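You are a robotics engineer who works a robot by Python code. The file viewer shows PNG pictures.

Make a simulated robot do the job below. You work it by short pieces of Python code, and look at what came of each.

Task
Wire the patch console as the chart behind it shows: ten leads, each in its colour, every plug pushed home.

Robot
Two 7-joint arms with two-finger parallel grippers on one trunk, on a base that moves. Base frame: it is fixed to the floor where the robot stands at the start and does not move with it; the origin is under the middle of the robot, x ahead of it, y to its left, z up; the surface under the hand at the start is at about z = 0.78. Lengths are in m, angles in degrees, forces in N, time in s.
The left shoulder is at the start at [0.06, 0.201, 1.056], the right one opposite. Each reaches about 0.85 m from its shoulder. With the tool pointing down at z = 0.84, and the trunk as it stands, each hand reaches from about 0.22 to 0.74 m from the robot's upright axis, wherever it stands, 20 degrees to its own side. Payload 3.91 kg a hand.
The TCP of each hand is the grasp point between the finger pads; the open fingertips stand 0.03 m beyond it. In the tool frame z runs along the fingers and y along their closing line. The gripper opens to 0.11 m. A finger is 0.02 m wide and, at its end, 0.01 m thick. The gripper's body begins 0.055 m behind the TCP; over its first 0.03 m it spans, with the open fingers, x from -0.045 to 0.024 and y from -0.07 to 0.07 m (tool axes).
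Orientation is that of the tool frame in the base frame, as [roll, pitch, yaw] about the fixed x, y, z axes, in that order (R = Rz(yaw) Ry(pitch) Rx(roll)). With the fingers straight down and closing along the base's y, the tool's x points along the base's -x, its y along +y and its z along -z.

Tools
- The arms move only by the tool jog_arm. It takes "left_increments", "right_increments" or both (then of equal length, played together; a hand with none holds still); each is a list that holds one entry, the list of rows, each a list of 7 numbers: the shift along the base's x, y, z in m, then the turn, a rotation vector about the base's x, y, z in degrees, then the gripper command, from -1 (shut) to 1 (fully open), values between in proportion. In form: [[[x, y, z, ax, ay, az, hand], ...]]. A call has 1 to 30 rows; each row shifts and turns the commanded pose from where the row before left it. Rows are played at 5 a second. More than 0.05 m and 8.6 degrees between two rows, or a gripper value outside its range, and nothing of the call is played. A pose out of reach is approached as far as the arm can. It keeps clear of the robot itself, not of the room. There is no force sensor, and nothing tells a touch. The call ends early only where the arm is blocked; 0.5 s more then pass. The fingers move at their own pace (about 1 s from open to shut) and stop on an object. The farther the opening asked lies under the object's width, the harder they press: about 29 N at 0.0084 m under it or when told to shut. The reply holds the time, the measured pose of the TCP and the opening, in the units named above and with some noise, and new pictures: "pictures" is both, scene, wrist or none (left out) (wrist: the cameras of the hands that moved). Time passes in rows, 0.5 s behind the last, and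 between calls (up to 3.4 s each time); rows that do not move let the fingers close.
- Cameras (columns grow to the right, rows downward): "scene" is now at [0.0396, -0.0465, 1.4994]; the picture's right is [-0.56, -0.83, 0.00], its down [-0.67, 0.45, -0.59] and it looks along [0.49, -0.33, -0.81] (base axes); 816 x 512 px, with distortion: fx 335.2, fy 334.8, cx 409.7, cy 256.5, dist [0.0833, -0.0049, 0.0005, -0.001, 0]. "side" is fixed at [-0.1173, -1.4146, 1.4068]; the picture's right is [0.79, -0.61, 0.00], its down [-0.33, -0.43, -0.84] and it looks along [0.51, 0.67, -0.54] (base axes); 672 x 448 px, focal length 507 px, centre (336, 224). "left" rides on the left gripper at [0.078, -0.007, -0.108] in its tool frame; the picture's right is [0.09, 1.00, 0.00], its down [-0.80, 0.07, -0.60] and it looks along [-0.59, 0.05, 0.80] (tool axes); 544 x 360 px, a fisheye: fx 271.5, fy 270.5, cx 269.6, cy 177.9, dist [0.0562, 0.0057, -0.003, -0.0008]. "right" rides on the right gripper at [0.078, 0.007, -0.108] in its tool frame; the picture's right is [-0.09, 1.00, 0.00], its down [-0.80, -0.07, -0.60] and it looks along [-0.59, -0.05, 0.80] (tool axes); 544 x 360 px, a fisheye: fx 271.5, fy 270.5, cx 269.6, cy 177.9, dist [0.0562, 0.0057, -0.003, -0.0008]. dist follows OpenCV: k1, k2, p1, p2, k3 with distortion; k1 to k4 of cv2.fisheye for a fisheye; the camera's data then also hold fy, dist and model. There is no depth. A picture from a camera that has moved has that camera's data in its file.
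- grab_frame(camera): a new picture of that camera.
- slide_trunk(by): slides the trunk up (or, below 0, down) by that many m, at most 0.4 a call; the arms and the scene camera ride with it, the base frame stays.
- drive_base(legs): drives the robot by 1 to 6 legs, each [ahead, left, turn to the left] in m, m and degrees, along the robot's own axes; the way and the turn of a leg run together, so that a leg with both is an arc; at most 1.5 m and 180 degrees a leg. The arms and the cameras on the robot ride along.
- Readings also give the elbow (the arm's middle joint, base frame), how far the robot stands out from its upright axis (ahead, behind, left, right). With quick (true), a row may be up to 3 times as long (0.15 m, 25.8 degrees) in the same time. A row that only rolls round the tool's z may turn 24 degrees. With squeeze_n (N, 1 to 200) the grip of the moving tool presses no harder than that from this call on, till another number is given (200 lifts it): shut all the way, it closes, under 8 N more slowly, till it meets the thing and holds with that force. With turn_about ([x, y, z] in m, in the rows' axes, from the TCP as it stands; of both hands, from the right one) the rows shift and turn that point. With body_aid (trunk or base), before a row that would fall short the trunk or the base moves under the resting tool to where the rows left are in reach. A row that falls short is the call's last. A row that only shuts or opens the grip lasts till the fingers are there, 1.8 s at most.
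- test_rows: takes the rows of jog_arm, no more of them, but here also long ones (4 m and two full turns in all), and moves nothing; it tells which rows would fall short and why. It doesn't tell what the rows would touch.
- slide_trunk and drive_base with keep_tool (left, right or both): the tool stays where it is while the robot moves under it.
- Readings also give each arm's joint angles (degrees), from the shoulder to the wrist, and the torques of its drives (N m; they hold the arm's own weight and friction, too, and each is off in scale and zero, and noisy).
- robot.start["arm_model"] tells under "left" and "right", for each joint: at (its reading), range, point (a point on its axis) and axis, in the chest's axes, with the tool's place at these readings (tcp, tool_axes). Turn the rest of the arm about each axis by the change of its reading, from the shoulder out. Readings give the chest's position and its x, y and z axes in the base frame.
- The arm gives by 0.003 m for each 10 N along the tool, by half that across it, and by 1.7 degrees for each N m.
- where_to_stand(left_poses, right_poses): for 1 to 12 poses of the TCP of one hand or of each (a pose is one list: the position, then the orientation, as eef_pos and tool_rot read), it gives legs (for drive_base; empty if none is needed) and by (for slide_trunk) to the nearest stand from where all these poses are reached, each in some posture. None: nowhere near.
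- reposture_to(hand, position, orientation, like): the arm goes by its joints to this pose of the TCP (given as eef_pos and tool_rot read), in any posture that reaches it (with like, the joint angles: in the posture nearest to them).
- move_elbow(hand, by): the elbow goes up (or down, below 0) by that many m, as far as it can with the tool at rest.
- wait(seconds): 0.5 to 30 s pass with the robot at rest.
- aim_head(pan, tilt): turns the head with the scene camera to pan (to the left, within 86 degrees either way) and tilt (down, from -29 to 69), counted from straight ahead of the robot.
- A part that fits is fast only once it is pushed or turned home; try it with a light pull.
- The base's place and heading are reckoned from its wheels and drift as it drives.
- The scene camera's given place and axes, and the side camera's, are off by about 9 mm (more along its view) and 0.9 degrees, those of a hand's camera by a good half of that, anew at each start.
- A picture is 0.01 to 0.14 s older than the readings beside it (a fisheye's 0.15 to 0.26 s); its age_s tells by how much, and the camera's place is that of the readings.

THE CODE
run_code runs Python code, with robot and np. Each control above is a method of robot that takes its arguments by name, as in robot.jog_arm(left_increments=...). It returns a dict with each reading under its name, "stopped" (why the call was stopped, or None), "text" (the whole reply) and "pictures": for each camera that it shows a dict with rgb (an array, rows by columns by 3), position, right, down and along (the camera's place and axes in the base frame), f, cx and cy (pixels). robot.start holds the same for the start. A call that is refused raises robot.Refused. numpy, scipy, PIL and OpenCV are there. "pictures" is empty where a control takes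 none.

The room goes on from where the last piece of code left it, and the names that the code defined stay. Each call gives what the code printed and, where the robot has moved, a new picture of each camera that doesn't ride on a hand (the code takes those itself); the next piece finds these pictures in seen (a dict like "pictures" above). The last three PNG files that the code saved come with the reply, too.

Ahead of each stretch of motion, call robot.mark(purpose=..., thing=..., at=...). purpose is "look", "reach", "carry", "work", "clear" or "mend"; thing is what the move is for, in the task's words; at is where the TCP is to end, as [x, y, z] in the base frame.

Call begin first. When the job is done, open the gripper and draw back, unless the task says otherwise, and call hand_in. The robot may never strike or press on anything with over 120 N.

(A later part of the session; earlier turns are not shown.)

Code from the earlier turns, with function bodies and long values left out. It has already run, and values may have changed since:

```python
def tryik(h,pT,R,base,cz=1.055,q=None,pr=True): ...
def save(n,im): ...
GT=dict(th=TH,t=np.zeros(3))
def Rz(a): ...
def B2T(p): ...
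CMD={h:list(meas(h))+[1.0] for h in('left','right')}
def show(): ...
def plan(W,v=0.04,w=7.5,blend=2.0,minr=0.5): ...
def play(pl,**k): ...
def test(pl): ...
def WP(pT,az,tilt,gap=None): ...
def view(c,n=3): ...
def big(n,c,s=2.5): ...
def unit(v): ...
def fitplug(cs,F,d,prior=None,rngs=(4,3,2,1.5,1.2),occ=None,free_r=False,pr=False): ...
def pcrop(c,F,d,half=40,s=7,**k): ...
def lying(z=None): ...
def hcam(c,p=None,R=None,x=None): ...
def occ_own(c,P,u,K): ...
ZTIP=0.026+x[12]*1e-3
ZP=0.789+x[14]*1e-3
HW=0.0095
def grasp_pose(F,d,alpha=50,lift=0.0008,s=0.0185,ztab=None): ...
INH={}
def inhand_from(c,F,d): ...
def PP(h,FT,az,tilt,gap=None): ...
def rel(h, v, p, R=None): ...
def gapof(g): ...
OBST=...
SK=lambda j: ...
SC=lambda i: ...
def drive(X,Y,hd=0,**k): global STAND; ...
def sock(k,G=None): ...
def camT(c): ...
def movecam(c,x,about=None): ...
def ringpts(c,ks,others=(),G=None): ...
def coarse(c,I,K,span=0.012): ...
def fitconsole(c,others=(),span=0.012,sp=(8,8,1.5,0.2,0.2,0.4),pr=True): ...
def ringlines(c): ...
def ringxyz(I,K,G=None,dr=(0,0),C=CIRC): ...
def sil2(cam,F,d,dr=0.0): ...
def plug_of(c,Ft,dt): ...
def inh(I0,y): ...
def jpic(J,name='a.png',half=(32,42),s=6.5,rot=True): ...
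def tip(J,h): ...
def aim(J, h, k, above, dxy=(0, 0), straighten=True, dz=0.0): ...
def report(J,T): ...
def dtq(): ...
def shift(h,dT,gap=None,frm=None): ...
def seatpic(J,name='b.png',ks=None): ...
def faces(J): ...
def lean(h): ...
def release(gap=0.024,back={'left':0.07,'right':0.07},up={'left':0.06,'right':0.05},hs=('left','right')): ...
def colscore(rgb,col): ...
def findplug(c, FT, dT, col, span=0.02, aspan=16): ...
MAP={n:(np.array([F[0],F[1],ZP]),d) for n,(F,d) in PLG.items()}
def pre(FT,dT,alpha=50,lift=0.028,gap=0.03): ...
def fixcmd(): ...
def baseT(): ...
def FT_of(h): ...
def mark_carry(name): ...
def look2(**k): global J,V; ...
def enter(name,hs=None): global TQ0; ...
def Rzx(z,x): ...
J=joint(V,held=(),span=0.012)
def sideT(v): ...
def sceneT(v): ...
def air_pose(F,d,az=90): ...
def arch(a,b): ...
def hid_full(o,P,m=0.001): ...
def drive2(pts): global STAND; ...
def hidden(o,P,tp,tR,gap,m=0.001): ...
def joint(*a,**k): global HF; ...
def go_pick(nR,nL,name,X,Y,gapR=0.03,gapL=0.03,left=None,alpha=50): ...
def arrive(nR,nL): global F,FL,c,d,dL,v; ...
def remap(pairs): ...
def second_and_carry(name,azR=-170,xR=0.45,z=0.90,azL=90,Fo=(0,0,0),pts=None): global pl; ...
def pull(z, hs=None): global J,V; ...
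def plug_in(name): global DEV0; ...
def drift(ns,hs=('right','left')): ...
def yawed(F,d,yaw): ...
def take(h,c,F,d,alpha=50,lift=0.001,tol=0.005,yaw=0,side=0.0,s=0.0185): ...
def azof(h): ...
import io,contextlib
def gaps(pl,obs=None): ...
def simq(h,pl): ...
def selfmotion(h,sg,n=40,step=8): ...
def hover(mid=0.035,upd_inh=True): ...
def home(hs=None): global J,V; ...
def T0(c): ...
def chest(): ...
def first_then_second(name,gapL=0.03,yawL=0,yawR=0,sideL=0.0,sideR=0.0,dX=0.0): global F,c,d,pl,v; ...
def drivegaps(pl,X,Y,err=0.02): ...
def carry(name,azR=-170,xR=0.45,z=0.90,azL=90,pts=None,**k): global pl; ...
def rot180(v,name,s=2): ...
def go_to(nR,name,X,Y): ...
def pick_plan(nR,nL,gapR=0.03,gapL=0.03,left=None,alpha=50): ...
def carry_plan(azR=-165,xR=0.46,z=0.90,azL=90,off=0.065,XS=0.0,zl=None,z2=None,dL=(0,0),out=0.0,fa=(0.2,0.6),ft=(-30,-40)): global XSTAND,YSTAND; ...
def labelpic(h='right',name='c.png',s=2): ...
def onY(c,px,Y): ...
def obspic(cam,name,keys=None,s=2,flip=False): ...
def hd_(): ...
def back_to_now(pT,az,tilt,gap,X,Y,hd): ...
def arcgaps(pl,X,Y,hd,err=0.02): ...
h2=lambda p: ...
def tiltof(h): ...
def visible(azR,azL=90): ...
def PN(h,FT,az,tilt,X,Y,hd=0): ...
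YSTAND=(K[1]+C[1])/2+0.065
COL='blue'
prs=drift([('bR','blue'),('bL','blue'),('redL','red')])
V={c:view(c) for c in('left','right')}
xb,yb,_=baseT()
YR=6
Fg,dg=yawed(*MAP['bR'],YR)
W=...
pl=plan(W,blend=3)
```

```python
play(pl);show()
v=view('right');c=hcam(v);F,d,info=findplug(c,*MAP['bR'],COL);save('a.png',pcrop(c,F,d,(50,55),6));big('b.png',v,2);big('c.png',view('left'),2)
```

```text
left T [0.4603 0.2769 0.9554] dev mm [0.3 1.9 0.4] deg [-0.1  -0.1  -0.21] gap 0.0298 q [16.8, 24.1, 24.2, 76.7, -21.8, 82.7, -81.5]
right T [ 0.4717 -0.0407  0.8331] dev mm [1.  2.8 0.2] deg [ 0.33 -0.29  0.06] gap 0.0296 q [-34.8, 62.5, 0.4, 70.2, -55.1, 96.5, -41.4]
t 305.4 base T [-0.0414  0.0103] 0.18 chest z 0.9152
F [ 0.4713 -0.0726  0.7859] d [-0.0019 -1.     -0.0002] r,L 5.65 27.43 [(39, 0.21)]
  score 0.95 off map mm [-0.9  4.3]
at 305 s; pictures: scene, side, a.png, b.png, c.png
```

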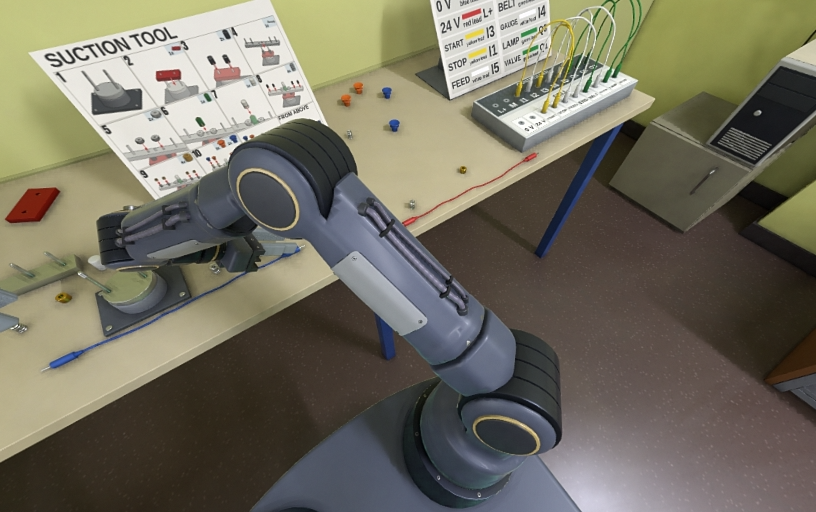

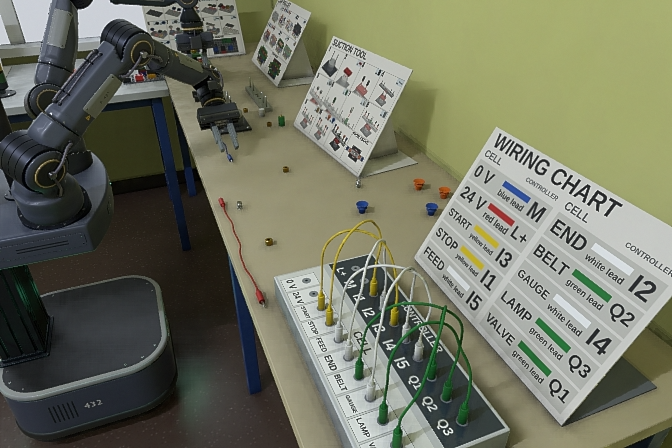

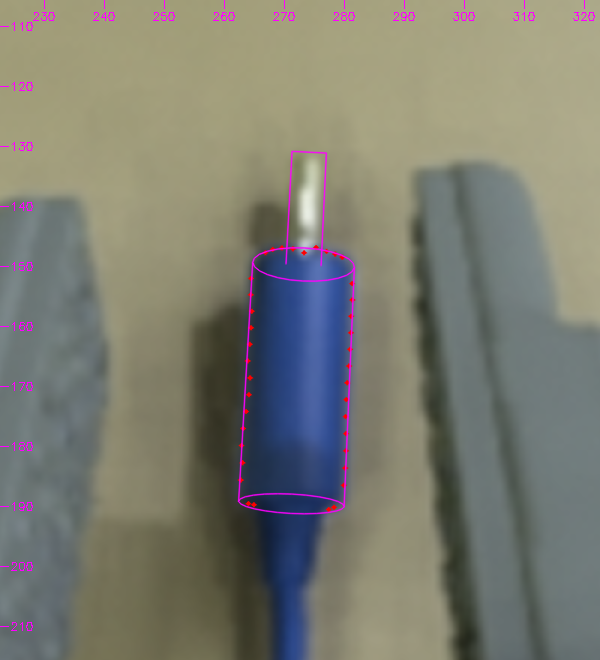

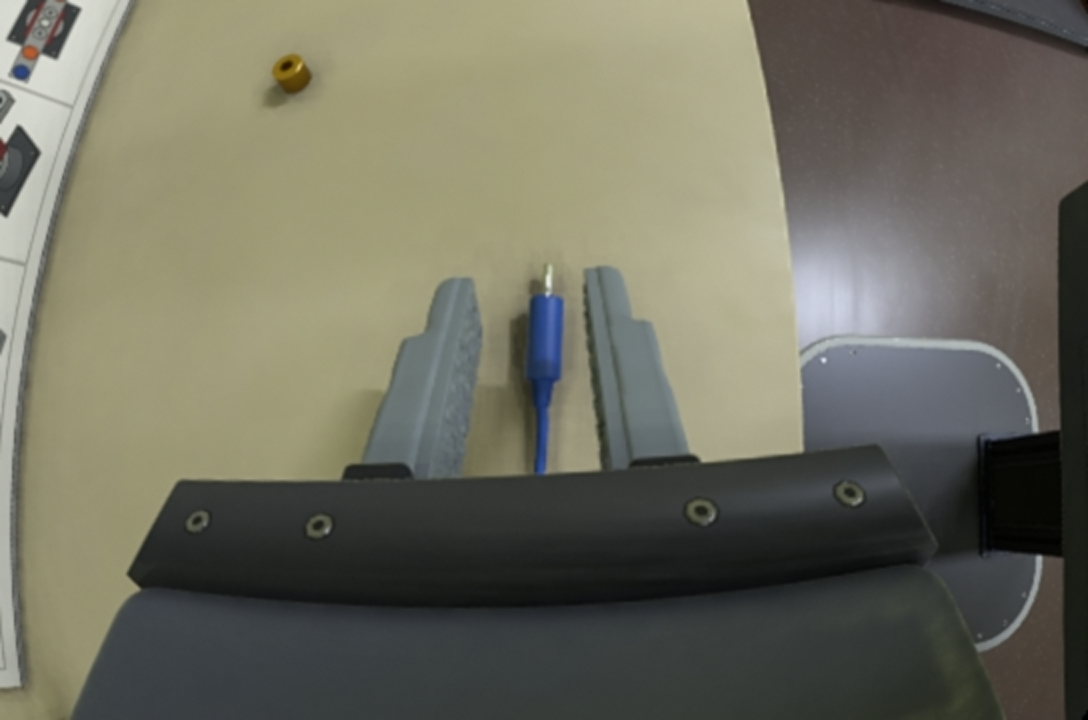

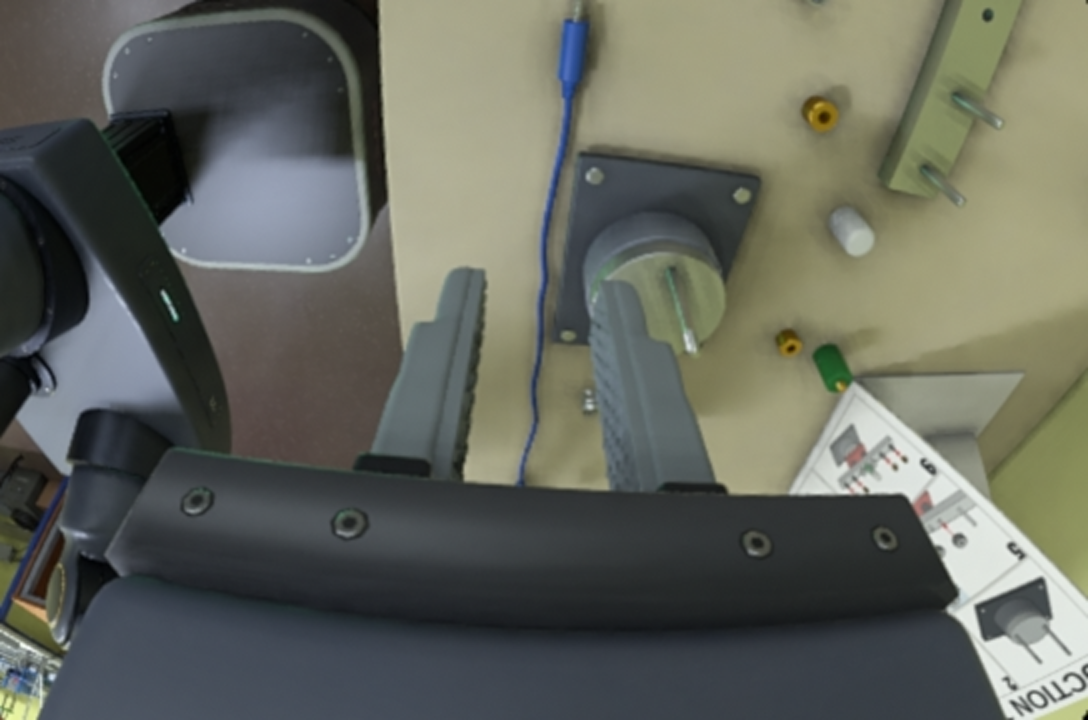

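```python
remap([(F,'bR')])
im,ok=take('right',c,F,d,yaw=YR);save('a.png',im)
if ok:
    R=FT_of('right');aR=azof('right');EXP=np.array([0.459,0.112,ZP])
    W={'right':[PP('right',R+[-0.006,-0.003,0.014],aR,44),PP('right',[0.452,-0.14,0.812],-90,10),PP('right',[0.452,-0.266,0.815],-90,0),None],
       'left':[None,WP([0.455,0.25,0.945],90,0),WP([0.455,0.125,0.90],90,30),pre(EXP,[0,1,0],50,0.045,0.03)]}
    pl=plan(W,v=[0.015,0.03,0.035,0.03],blend=2.5,minr=[1.5,1,1,1]);t=test(pl);g=gaps(pl)
    if 'every row' in t['text'] and min(a for a,b in g.values())>0.012:
        robot.mark(purpose='carry',thing='blue lead 0V-M, drawn clear of the fixture',at=[float(a) for a in pl[1]['right'][-1][0]])
        play(pl);show()
        v=view('left');c=hcam(v);F,d,info=findplug(c,EXP,[0,1,0],COL,span=0.025);save('c.png',pcrop(c,F,d,(45,55),5));big('b.png',v,2)
        gaps(plan({'left':[rel('left',c,*grasp_pose(F,d,50,0.001))+(None,)]},v=0.012,blend=2))
```

```text
{'hands': (0.0719, 0), 'r:spring2': (0.0236, 4), 'r:fixture': (0.0362, 4)}
F [ 0.4712 -0.0763  0.7859] d [-0.0061 -1.      0.0003] r,L 5.30 27.24 [(36, 0.26)]
  in hand [0.0047 0.0027 0.0378] [0.6328 0.1104 0.7664]
  gap 0.0107
16 rows: every row is in reach
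{'hands': (0.0718, 15), 'r:spring2': (0.0269, 0), 'l:spring2': (0.0363, 15)}
left T [0.4579 0.0787 0.8491] dev mm [-1.1  0.2 -0.8] deg [-0.3   0.13  0.13] gap 0.0298 q [-27.4, 59.7, 11.2, 72.2, -59.3, 104.3, -35.8]
right T [ 0.4536 -0.2604  0.8529] dev mm [ 1.6  0.3 -0.6] deg [ 0.2   0.1  -0.02] gap 0.0107 q [9.7, 27.2, 11.2, 90.5, -27.7, 65.5, -77.2]
t 311.6 base T [-0.0406  0.006 ] 0.18 chest z 0.9141
F [0.4627 0.1029 0.7859] d [ 0.027   0.9996 -0.0002] r,L 5.48 27.59 [(39, 0.2)]
  score 0.96 off map mm [ 3.7 -9.1]
{'hands': (0.066, 5), 'l:spring2': (0.015, 5), 'l:fixture': (0.03, 5)}
at 312 s; pictures: scene, side, a.png, c.png, b.png
```

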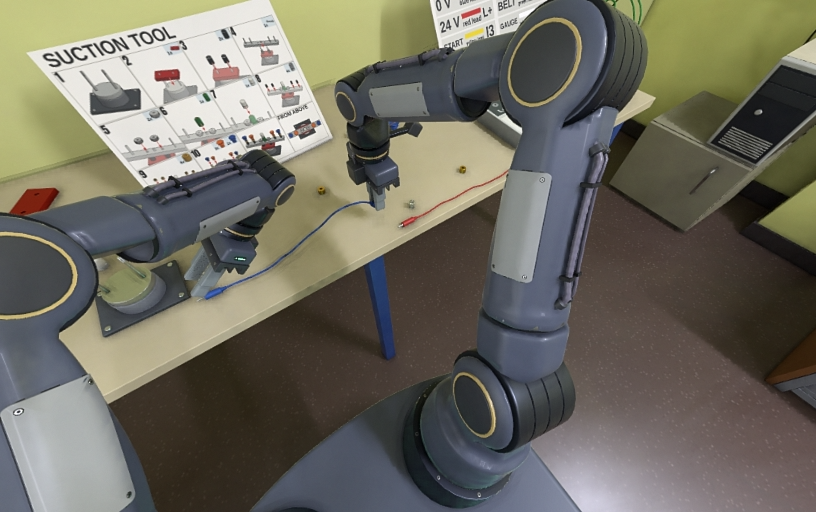

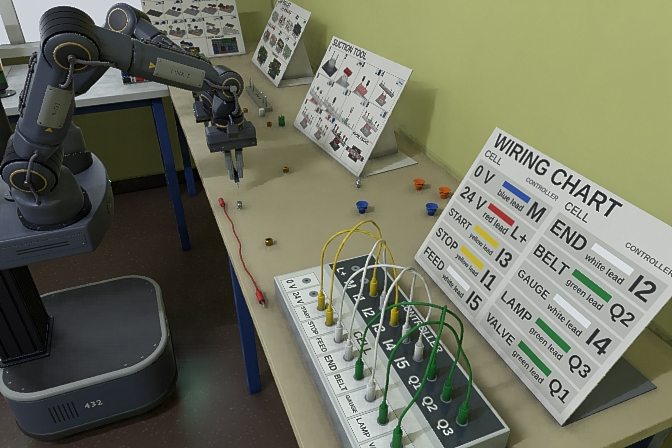

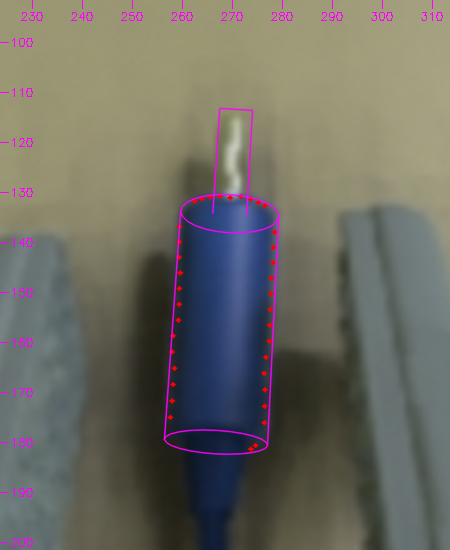

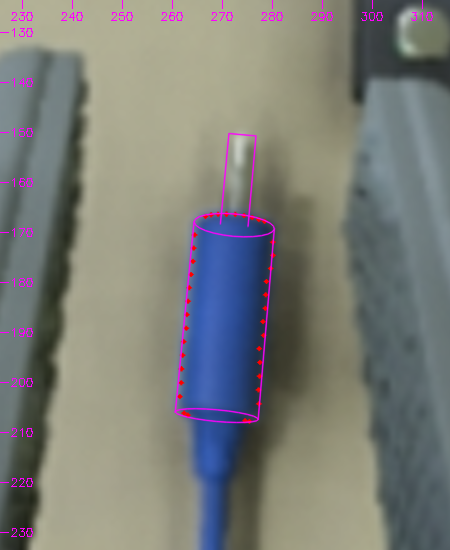

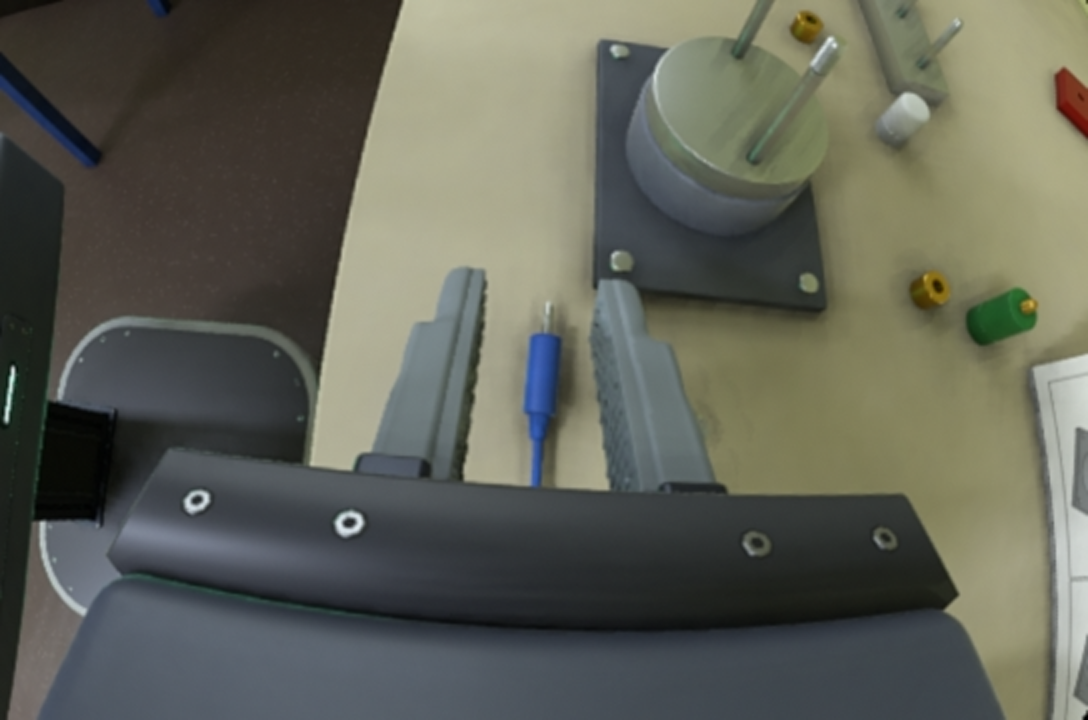

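```python
TG={'left':'K1','right':'C0'}
im,ok=take('left',c,F,d);print(ok);save('a.png',im)
for az in(-185,-180,-175,-170,-165,-160,-155): print(az,visible(az))
for az,xR,XS in((-165,0.455,-0.045),(-170,0.455,-0.045)):
    pl=carry_plan(az,xR,0.905,z2=0.895,dL=(0.005,0.012),XS=XS,out=0.025,fa=(0.35,0.7),ft=(-20,-35));gaps(pl);drivegaps(pl,XS,YSTAND,err=0.025);print(simq('right',pl)[:,1],simq('right',pl)[-1],simq('left',pl)[-1])
```

```text
{'hands': (0.066, 5), 'l:spring2': (0.015, 5), 'l:fixture': (0.03, 5)}
F [0.4643 0.1049 0.7859] d [0.0272 0.9996 0.0008] r,L 5.47 27.95 [(27, 0.23)]
  in hand [0.0068 0.0006 0.0404] [ 0.6383 -0.0027  0.7698]
  gap 0.0105
True
-185 ([0, 15], {'l:console': 0.0066, 'r:console': 0.0035, 'r:a6': 0.0292})
-180 ([0, 15], {'l:console': 0.0066, 'r:console': 0.0038, 'r:a6': 0.0231})
-175 ([0, 15], {'l:console': 0.0066, 'r:console': 0.0036, 'r:a6': 0.017})
-170 ([7, 15], {'l:console': 0.0066, 'r:console': 0.0038, 'r:a6': 0.0114})
-165 ([14, 15], {'l:console': 0.0066, 'r:console': 0.0039, 'r:a6': 0.0073})
-160 ([15, 15], {'l:console': 0.0066, 'r:console': 0.0035, 'r:a6': 0.0053})
-155 ([15, 15], {'l:console': 0.0066, 'r:console': 0.0039, 'r:a6': 0.0031})
{'hands': (0.0672, 0), 'l:spring2': (0.0246, 0), 'l:fixture': (0.0314, 0)}
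way {'hands': (0.0813, 29)}
landing {'hands': (0.0813, 8), 'l:a8': (0.0211, 3), 'r:a6': (0.0296, 6), 'r:a8': (0.0324, 6)}
[27. 27. 27. 27. 26. 26. 25. 25. 24. 23. 22. 20. 17. 15. 12. 11. 12. 14. 15. 16.] [-33.  16.  -3. 113. -52.  30.  50.] [ -4.  63.  43.  40. -20.  76. -63.]
{'hands': (0.0672, 0), 'l:spring2': (0.0246, 3), 'l:fixture': (0.0314, 0)}
way {'hands': (0.0817, 29)}
landing {'hands': (0.0817, 8), 'l:a8': (0.0211, 3), 'r:a6': (0.0323, 6), 'r:a8': (0.0374, 6)}
[27. 27. 27. 27. 26. 25. 25. 24. 24. 23. 21. 19. 16. 14. 12. 11. 12. 14. 16. 17.] [-35.  17.  -4. 112. -56.  33.  59.] [ -4.  63.  43.  40. -20.  76. -63.]
at 314 s; pictures: scene, side, a.png
```

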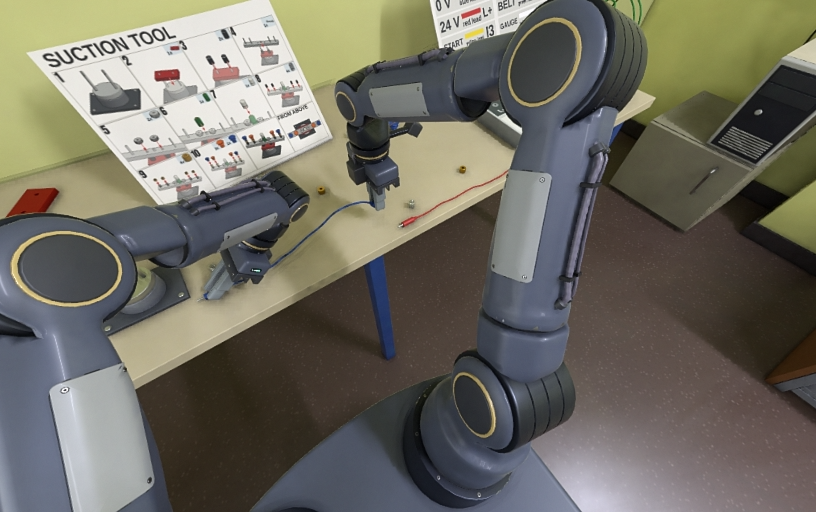

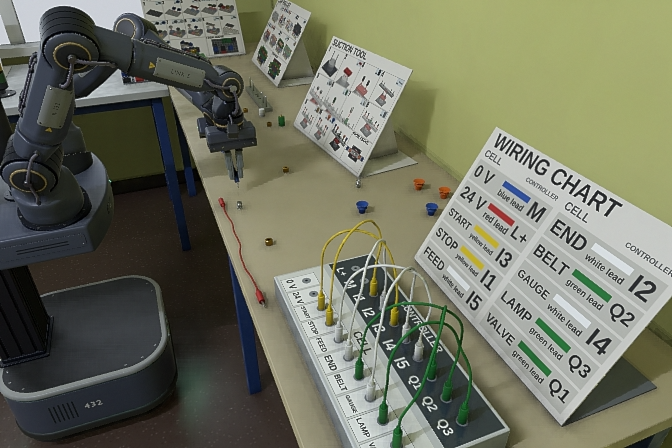

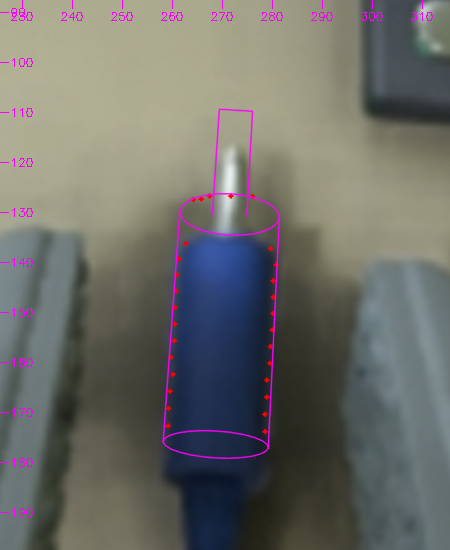

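```python
v=view('left');c2=hcam(v);p_,R_=c2['tp'],c2['tR'];ims=[]
for back in(0.003,0.005):
    F0=p_+R_@(INH['left'][0]-back*INH['left'][1]);F2,d2,info=fitplug([c2],F0,R_@INH['left'][1],lying(),occ=occ_own,free_r=True,pr=True);Ft,dt=inhand_from(c2,F2,d2);print(Ft,dt,'face beyond finger corner',(Ft-[0.0103,0,0.030])@dt);ims.append(pcrop(c2,F2,d2,(45,55),6))
v=view('right');c3=hcam(v);ims.append(pcrop(c3,c3['tp']+c3['tR']@INH['right'][0],c3['tR']@INH['right'][1],(45,55),6));print(INH['right'],(INH['right'][0]-[0.0103,0,0.030])@INH['right'][1],ZTIP,HW)
save('a.png',np.hstack(ims))
```

```text
F [0.4645 0.1037 0.7859] d [ 0.0795  0.9968 -0.0001] r,L 5.05 28.49 [(8, 0.08)]
[0.0053 0.0003 0.0392] [0.637  0.0486 0.7693] face beyond finger corner 0.0038861518534942597
F [0.4617 0.1032 0.7859] d [-0.1681  0.9858  0.    ] r,L 5.85 27.80 [(5, 0.08)]
[ 0.0049 -0.0024  0.0388] [ 0.6252 -0.1985  0.7548] face beyond finger corner 0.003713853602351153
(array([0.0053, 0.    , 0.0385]), array([0.6367, 0.    , 0.7711])) 0.0033751285935908052 0.027562063686112973 0.0095
at 314 s; pictures: a.png
```

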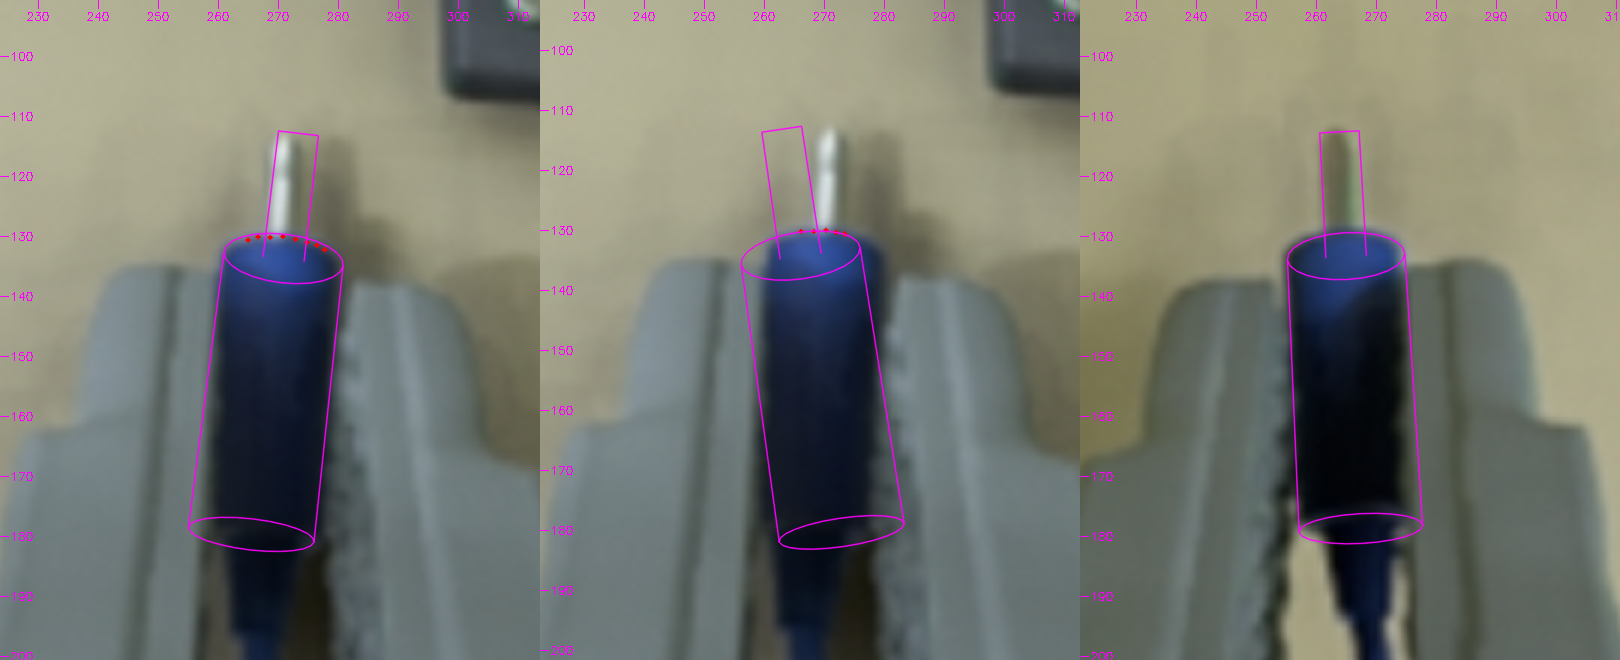

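```python
INH['left']=(np.array([0.0052,0,0.0390]),unit([0.638,0,0.770]))
if carry('blue lead 0V-M',-167,0.455,0.905,z2=0.895,dL=(0.005,0.012),XS=-0.045,out=0.025,fa=(0.35,0.7),ft=(-20,-35)):
    jpic(J);labelpic('left','b.png');labelpic('right','c.png')
```

```text
20 rows: every row is in reach
{'hands': (0.0672, 0), 'l:spring2': (0.0245, 3), 'l:fixture': (0.0314, 0)}
left T [ 0.5902 -0.0454  0.9372] dev mm [-0.4 -0.  -1. ] deg [0.2  0.08 0.01] gap 0.0105 q [-3.9, 62.6, 42.4, 40.9, -19.3, 75.8, -62.9]
right T [ 0.4411 -0.0435  0.937 ] dev mm [ 1.9  0.7 -0.9] deg [-0.03 -0.21  0.21] gap 0.0107 q [-35.4, 16.7, -4.5, 112.5, -54.1, 31.0, 54.0]
t 318.4 base T [-0.0406  0.006 ] 0.18 chest z 0.9136
left T [ 0.5838 -0.7206  0.9385] dev mm [ 1.  -0.3  0.3] deg [-0.02 -0.02  0.06] gap 0.0105 q [-3.9, 62.5, 42.4, 41.1, -19.3, 75.7, -62.9]
right T [ 0.4328 -0.7183  0.9369] dev mm [ 0.6  0.1 -0.5] deg [0.04 0.04 0.06] gap 0.0107 q [-35.4, 16.7, -4.5, 112.5, -54.0, 30.9, 53.9]
t 322.1 base T [-0.046  -0.6634] -0.32 chest z 0.9144
shared [-1.47 10.65 -0.21  0.1   0.   -0.   -0.15 -0.  ] | rings {'l': '77/77 0.13', 'r': '80/80 0.13'} plugs {'l>l': '28/28 0.39', 'l>r': '43/47 0.24', 'r>l': '0/0 0.00', 'r>r': '12/18 0.26'}
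  left pose [-0.2  -0.26  0.32 -0.02  0.08  0.16] plug [-0.34 -0.2   0.04 -1.05 -0.02  0.05] sd [0.4  0.74 0.14 1.61 0.32]
  right pose [ 0.19  0.32 -0.19 -0.04 -0.11 -0.15] plug [ 0.73 -0.89 -0.04  0.27  0.    0.3 ] sd [0.25 0.51 0.19 0.77 0.38]
left K1 tip-socket mm [-0.35 19.01 65.43] lean deg [-0.2 -1.2]
right C0 tip-socket mm [-32.78   9.04  63.59] lean deg [ 0.4 -0.1]
at 322 s; pictures: scene, side, a.png, b.png, c.png
```

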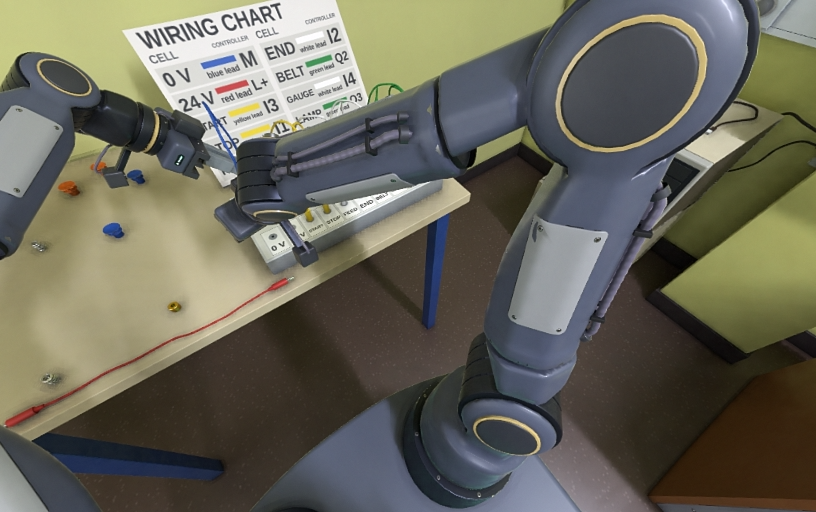

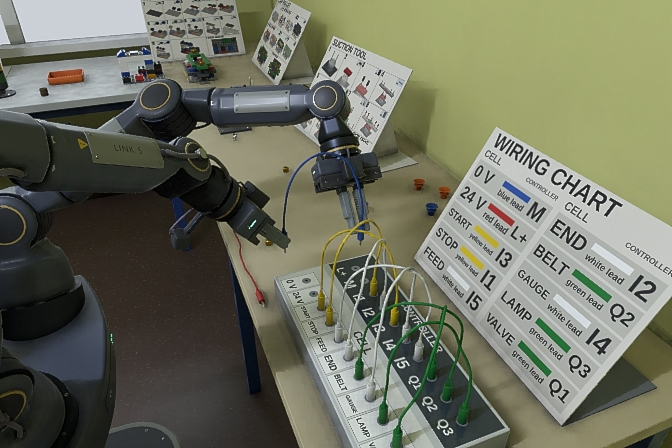

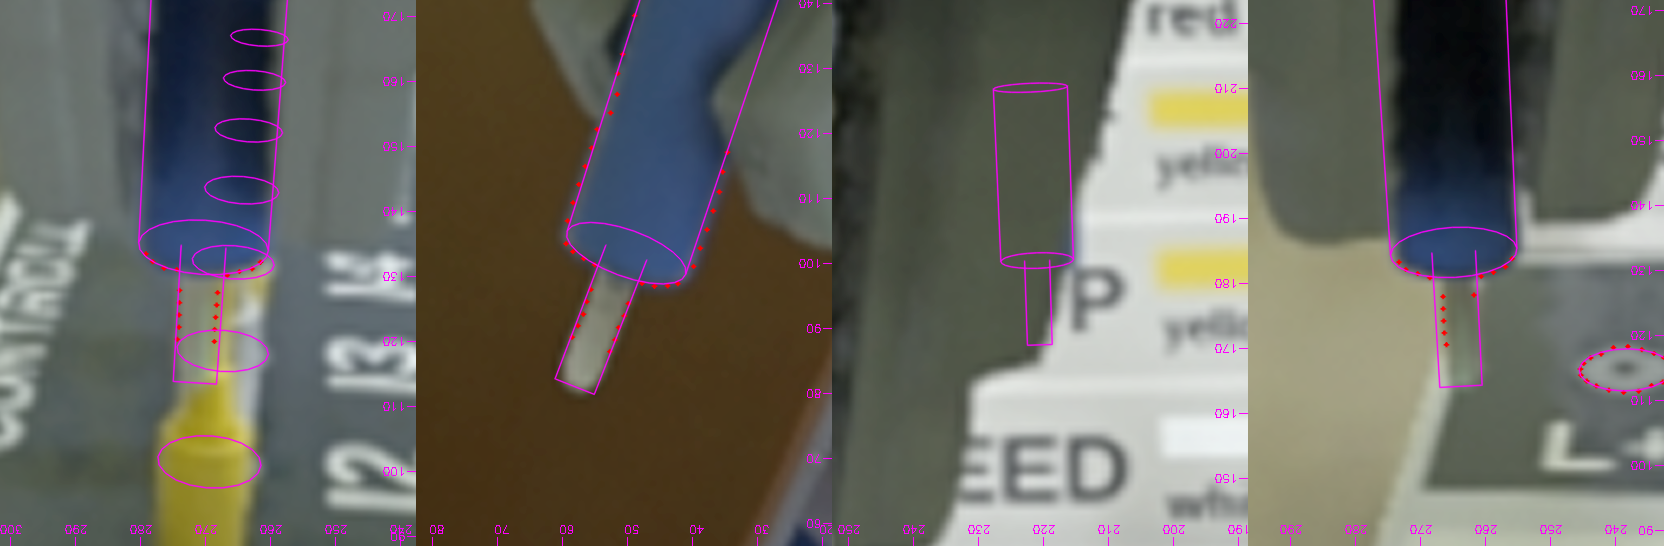

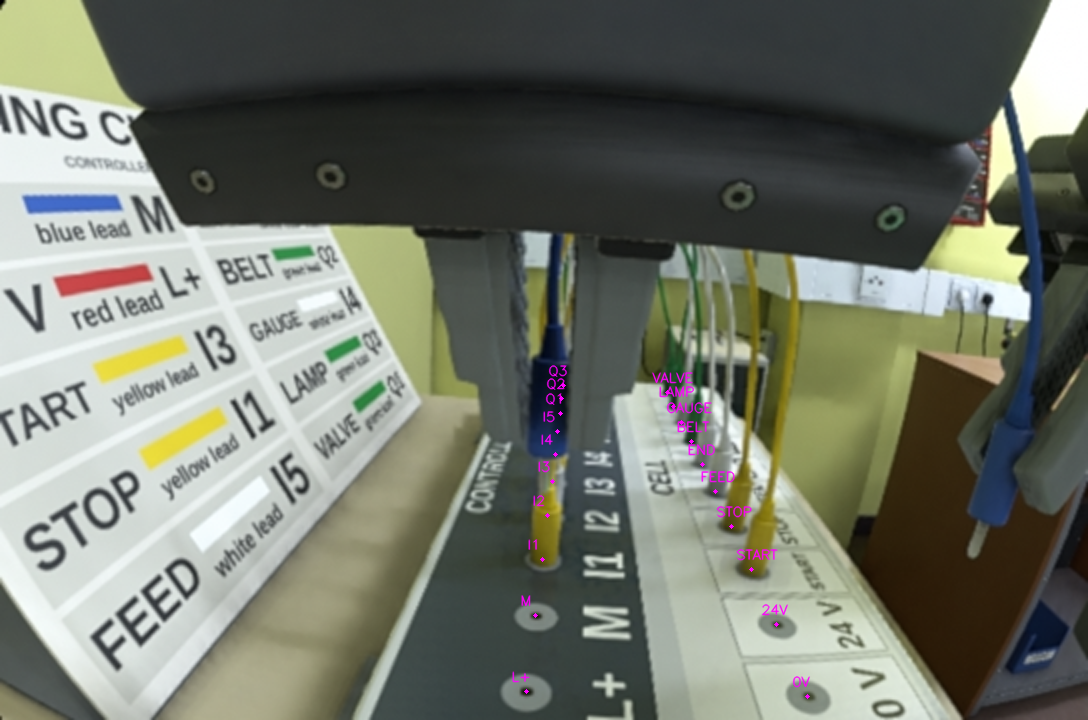

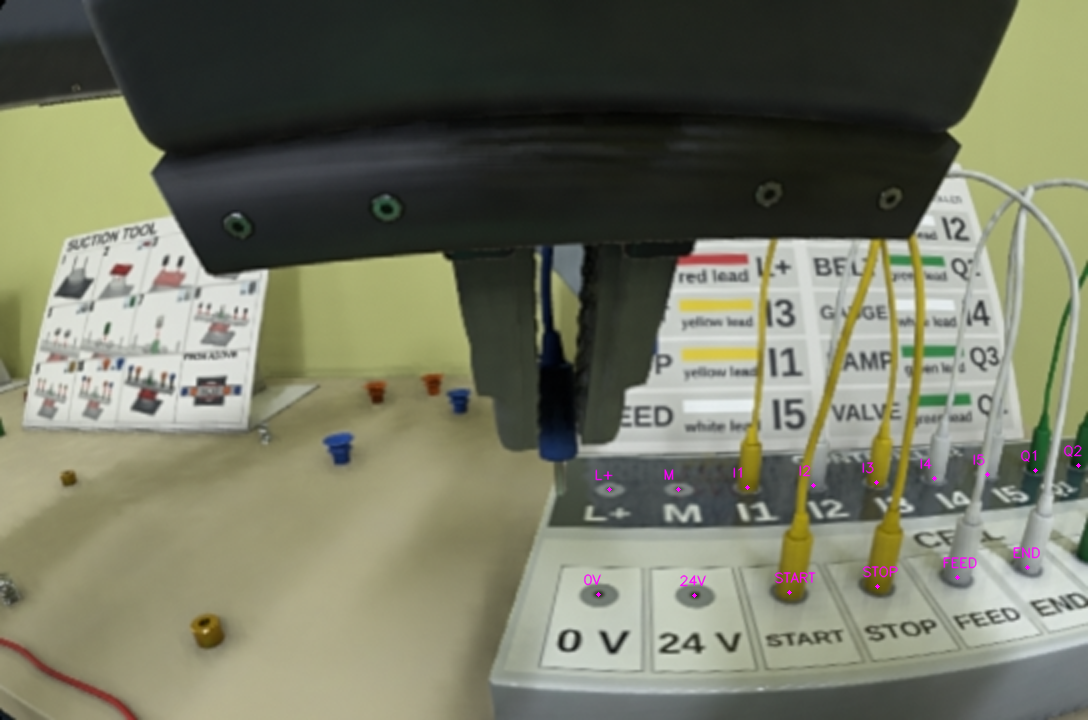

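```python
INH['right']=J['inh']['right'];hover(upd_inh=False);labelpic('left','b.png');labelpic('right','c.png')
```

```text
{'hands': (0.0477, 7), 'l:a8': (0.0355, 3), 'r:a6': (0.0106, 7), 'l:console': (0.0201, 7), 'r:console': (0.0211, 7)}
left T [ 0.5796 -0.7312  0.877 ] dev mm [-2.  -2.2  1.3] deg [-0.02 -0.02  0.06] gap 0.0105 q [-2.8, 66.5, 41.0, 46.1, -19.9, 67.6, -64.0]
right T [ 0.4643 -0.717   0.8768] dev mm [ 0.7 -0.5 -0. ] deg [0.11 0.05 0.13] gap 0.0107 q [-34.8, 25.9, -12.3, 112.6, -64.4, 19.1, 62.9]
t 324.9 base T [-0.0472 -0.6505] -0.54 chest z 0.9144
shared [ 0.41  1.01  0.03 -0.08 -0.   -0.   -0.1   0.01] | rings {'l': '75/75 0.12', 'r': '51/51 0.17'} plugs {'l>l': '21/22 0.32', 'l>r': '37/43 0.27', 'r>l': '31/32 0.24', 'r>r': '24/24 0.33'}
  left pose [ 0.86 -0.1   0.03 -0.14  0.06  0.13] plug [-0.26  0.07  0.1  -0.16  0.1  -0.08] sd [0.19 0.29 0.15 0.57 0.4 ]
  right pose [-0.86  0.11 -0.13  0.02 -0.1  -0.13] plug [ 0.33 -0.43 -0.3   0.92  0.11 -0.01] sd [0.21 0.44 0.13 0.61 0.31]
left K1 tip-socket mm [ 0.23 -0.55  3.2 ] lean deg [-0.1 -0.4]
right C0 tip-socket mm [-0.46  0.6   3.12] lean deg [-0.5 -0.1]
at 325 s; pictures: scene, side, a.png, b.png, c.png
```

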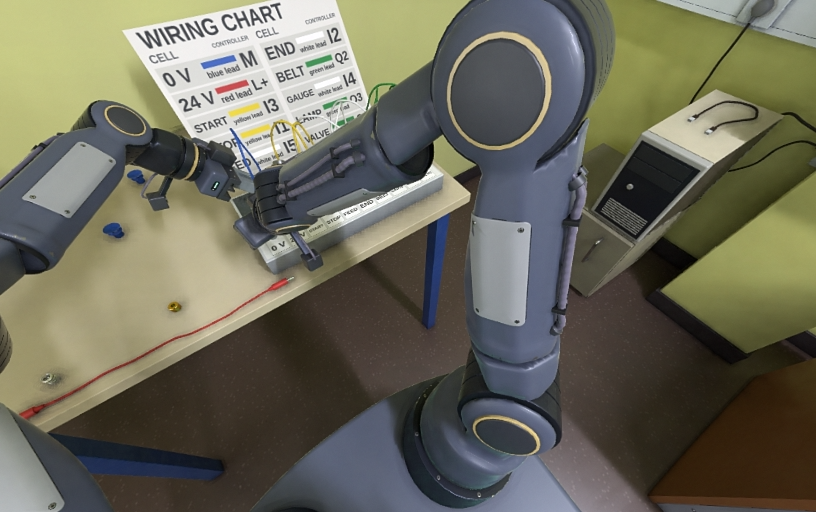

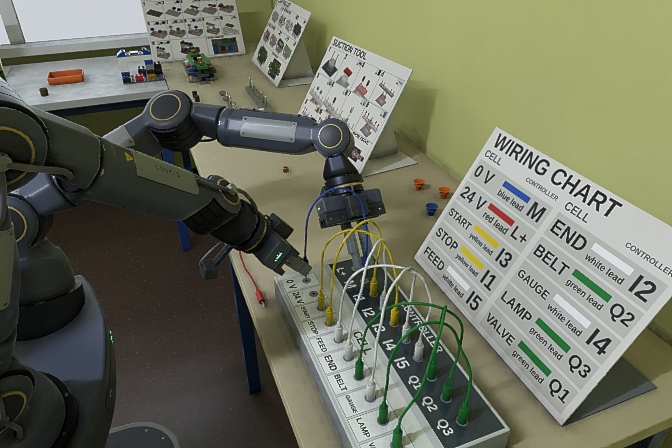

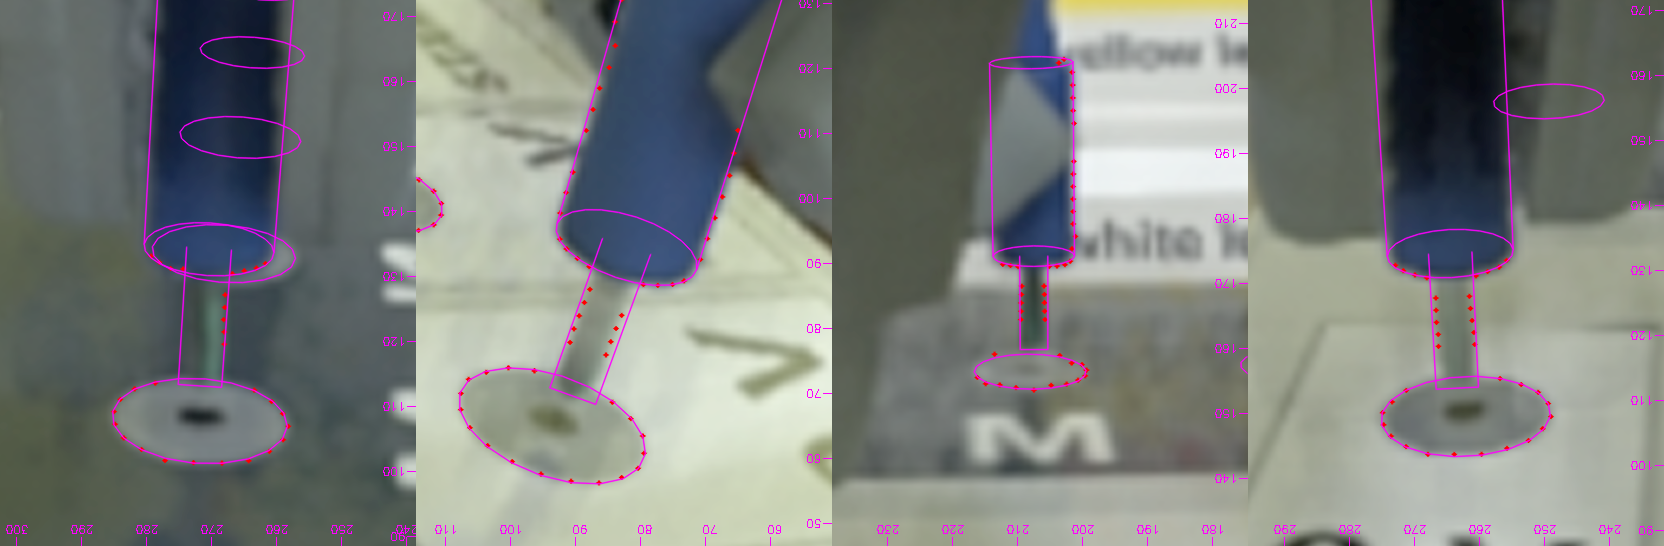

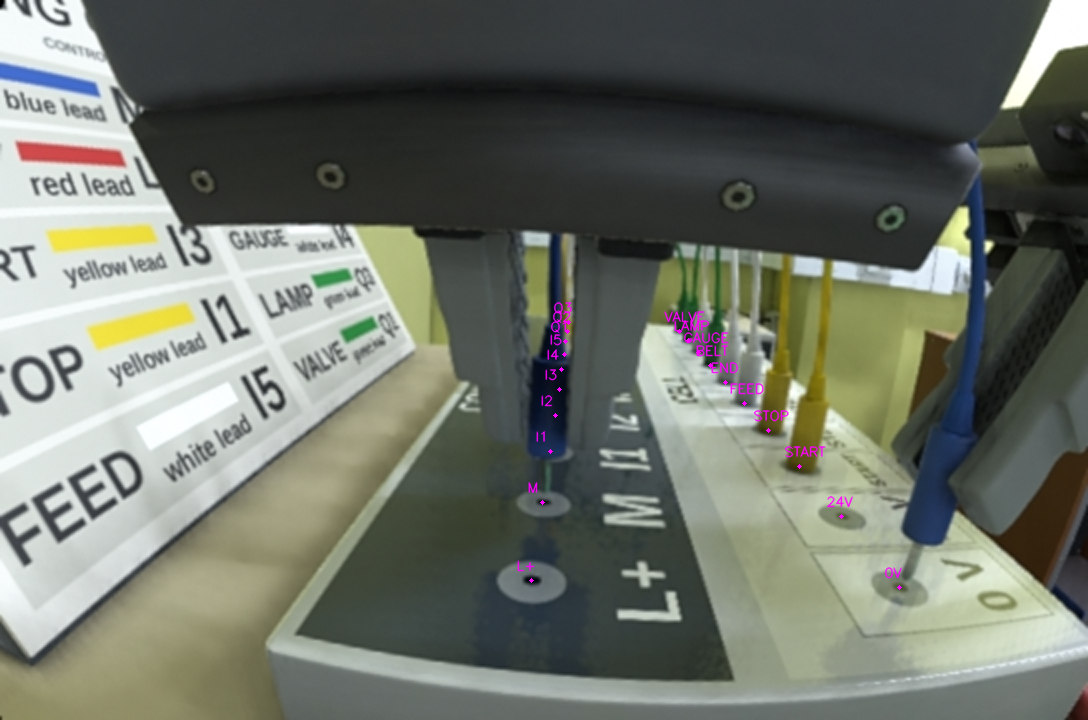

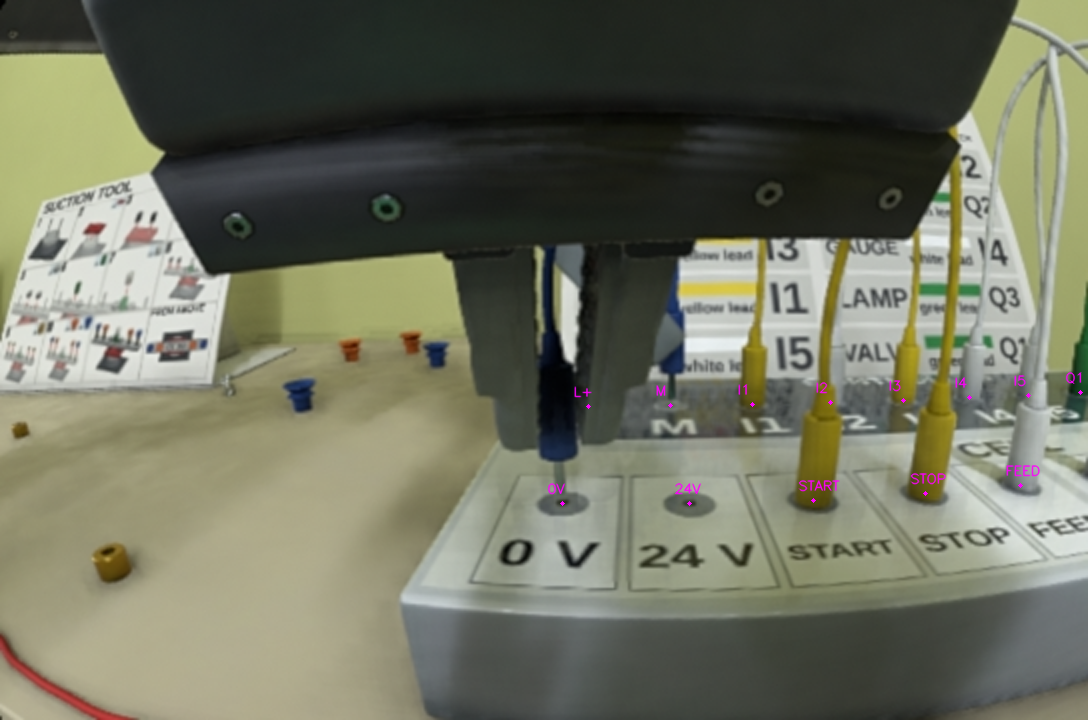

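```python
plug_in('blue lead 0V-M')
```

```text
left dtq [ 0.04  1.15 -0.3   0.72 -0.07  0.28  0.  ]
right dtq [ 0.34  1.33 -1.81  1.14 -0.06  0.29  0.03]
left K1 tip-socket mm [ 0.04  0.33 -2.62] lean deg [-0.1  0.1]
right C0 tip-socket mm [-0.2   0.18 -3.02] lean deg [-0.8  0. ]
entered True
left dtq [ 1.39  7.65 -3.72  2.39 -1.23  1.07  0.02]
right dtq [ 1.15  7.32 -1.92  5.38  0.45  0.36  0.02]
left K1 face-socket mm [0.01 0.67 0.33]
right C0 face-socket mm [0.13 0.12 0.03]
left dtq [-1.64 -2.18  0.49 -0.06  0.21  0.24  0.1 ]
right dtq [ 0.16 -2.34 -1.6  -1.43 -0.32  0.32  0.04]
left K1 face-socket mm [0.05 0.48 0.2 ]
right C0 face-socket mm [ 0.16  0.13 -0.01]
at 329 s; pictures: scene, side, a.png, c.png, b.png
```

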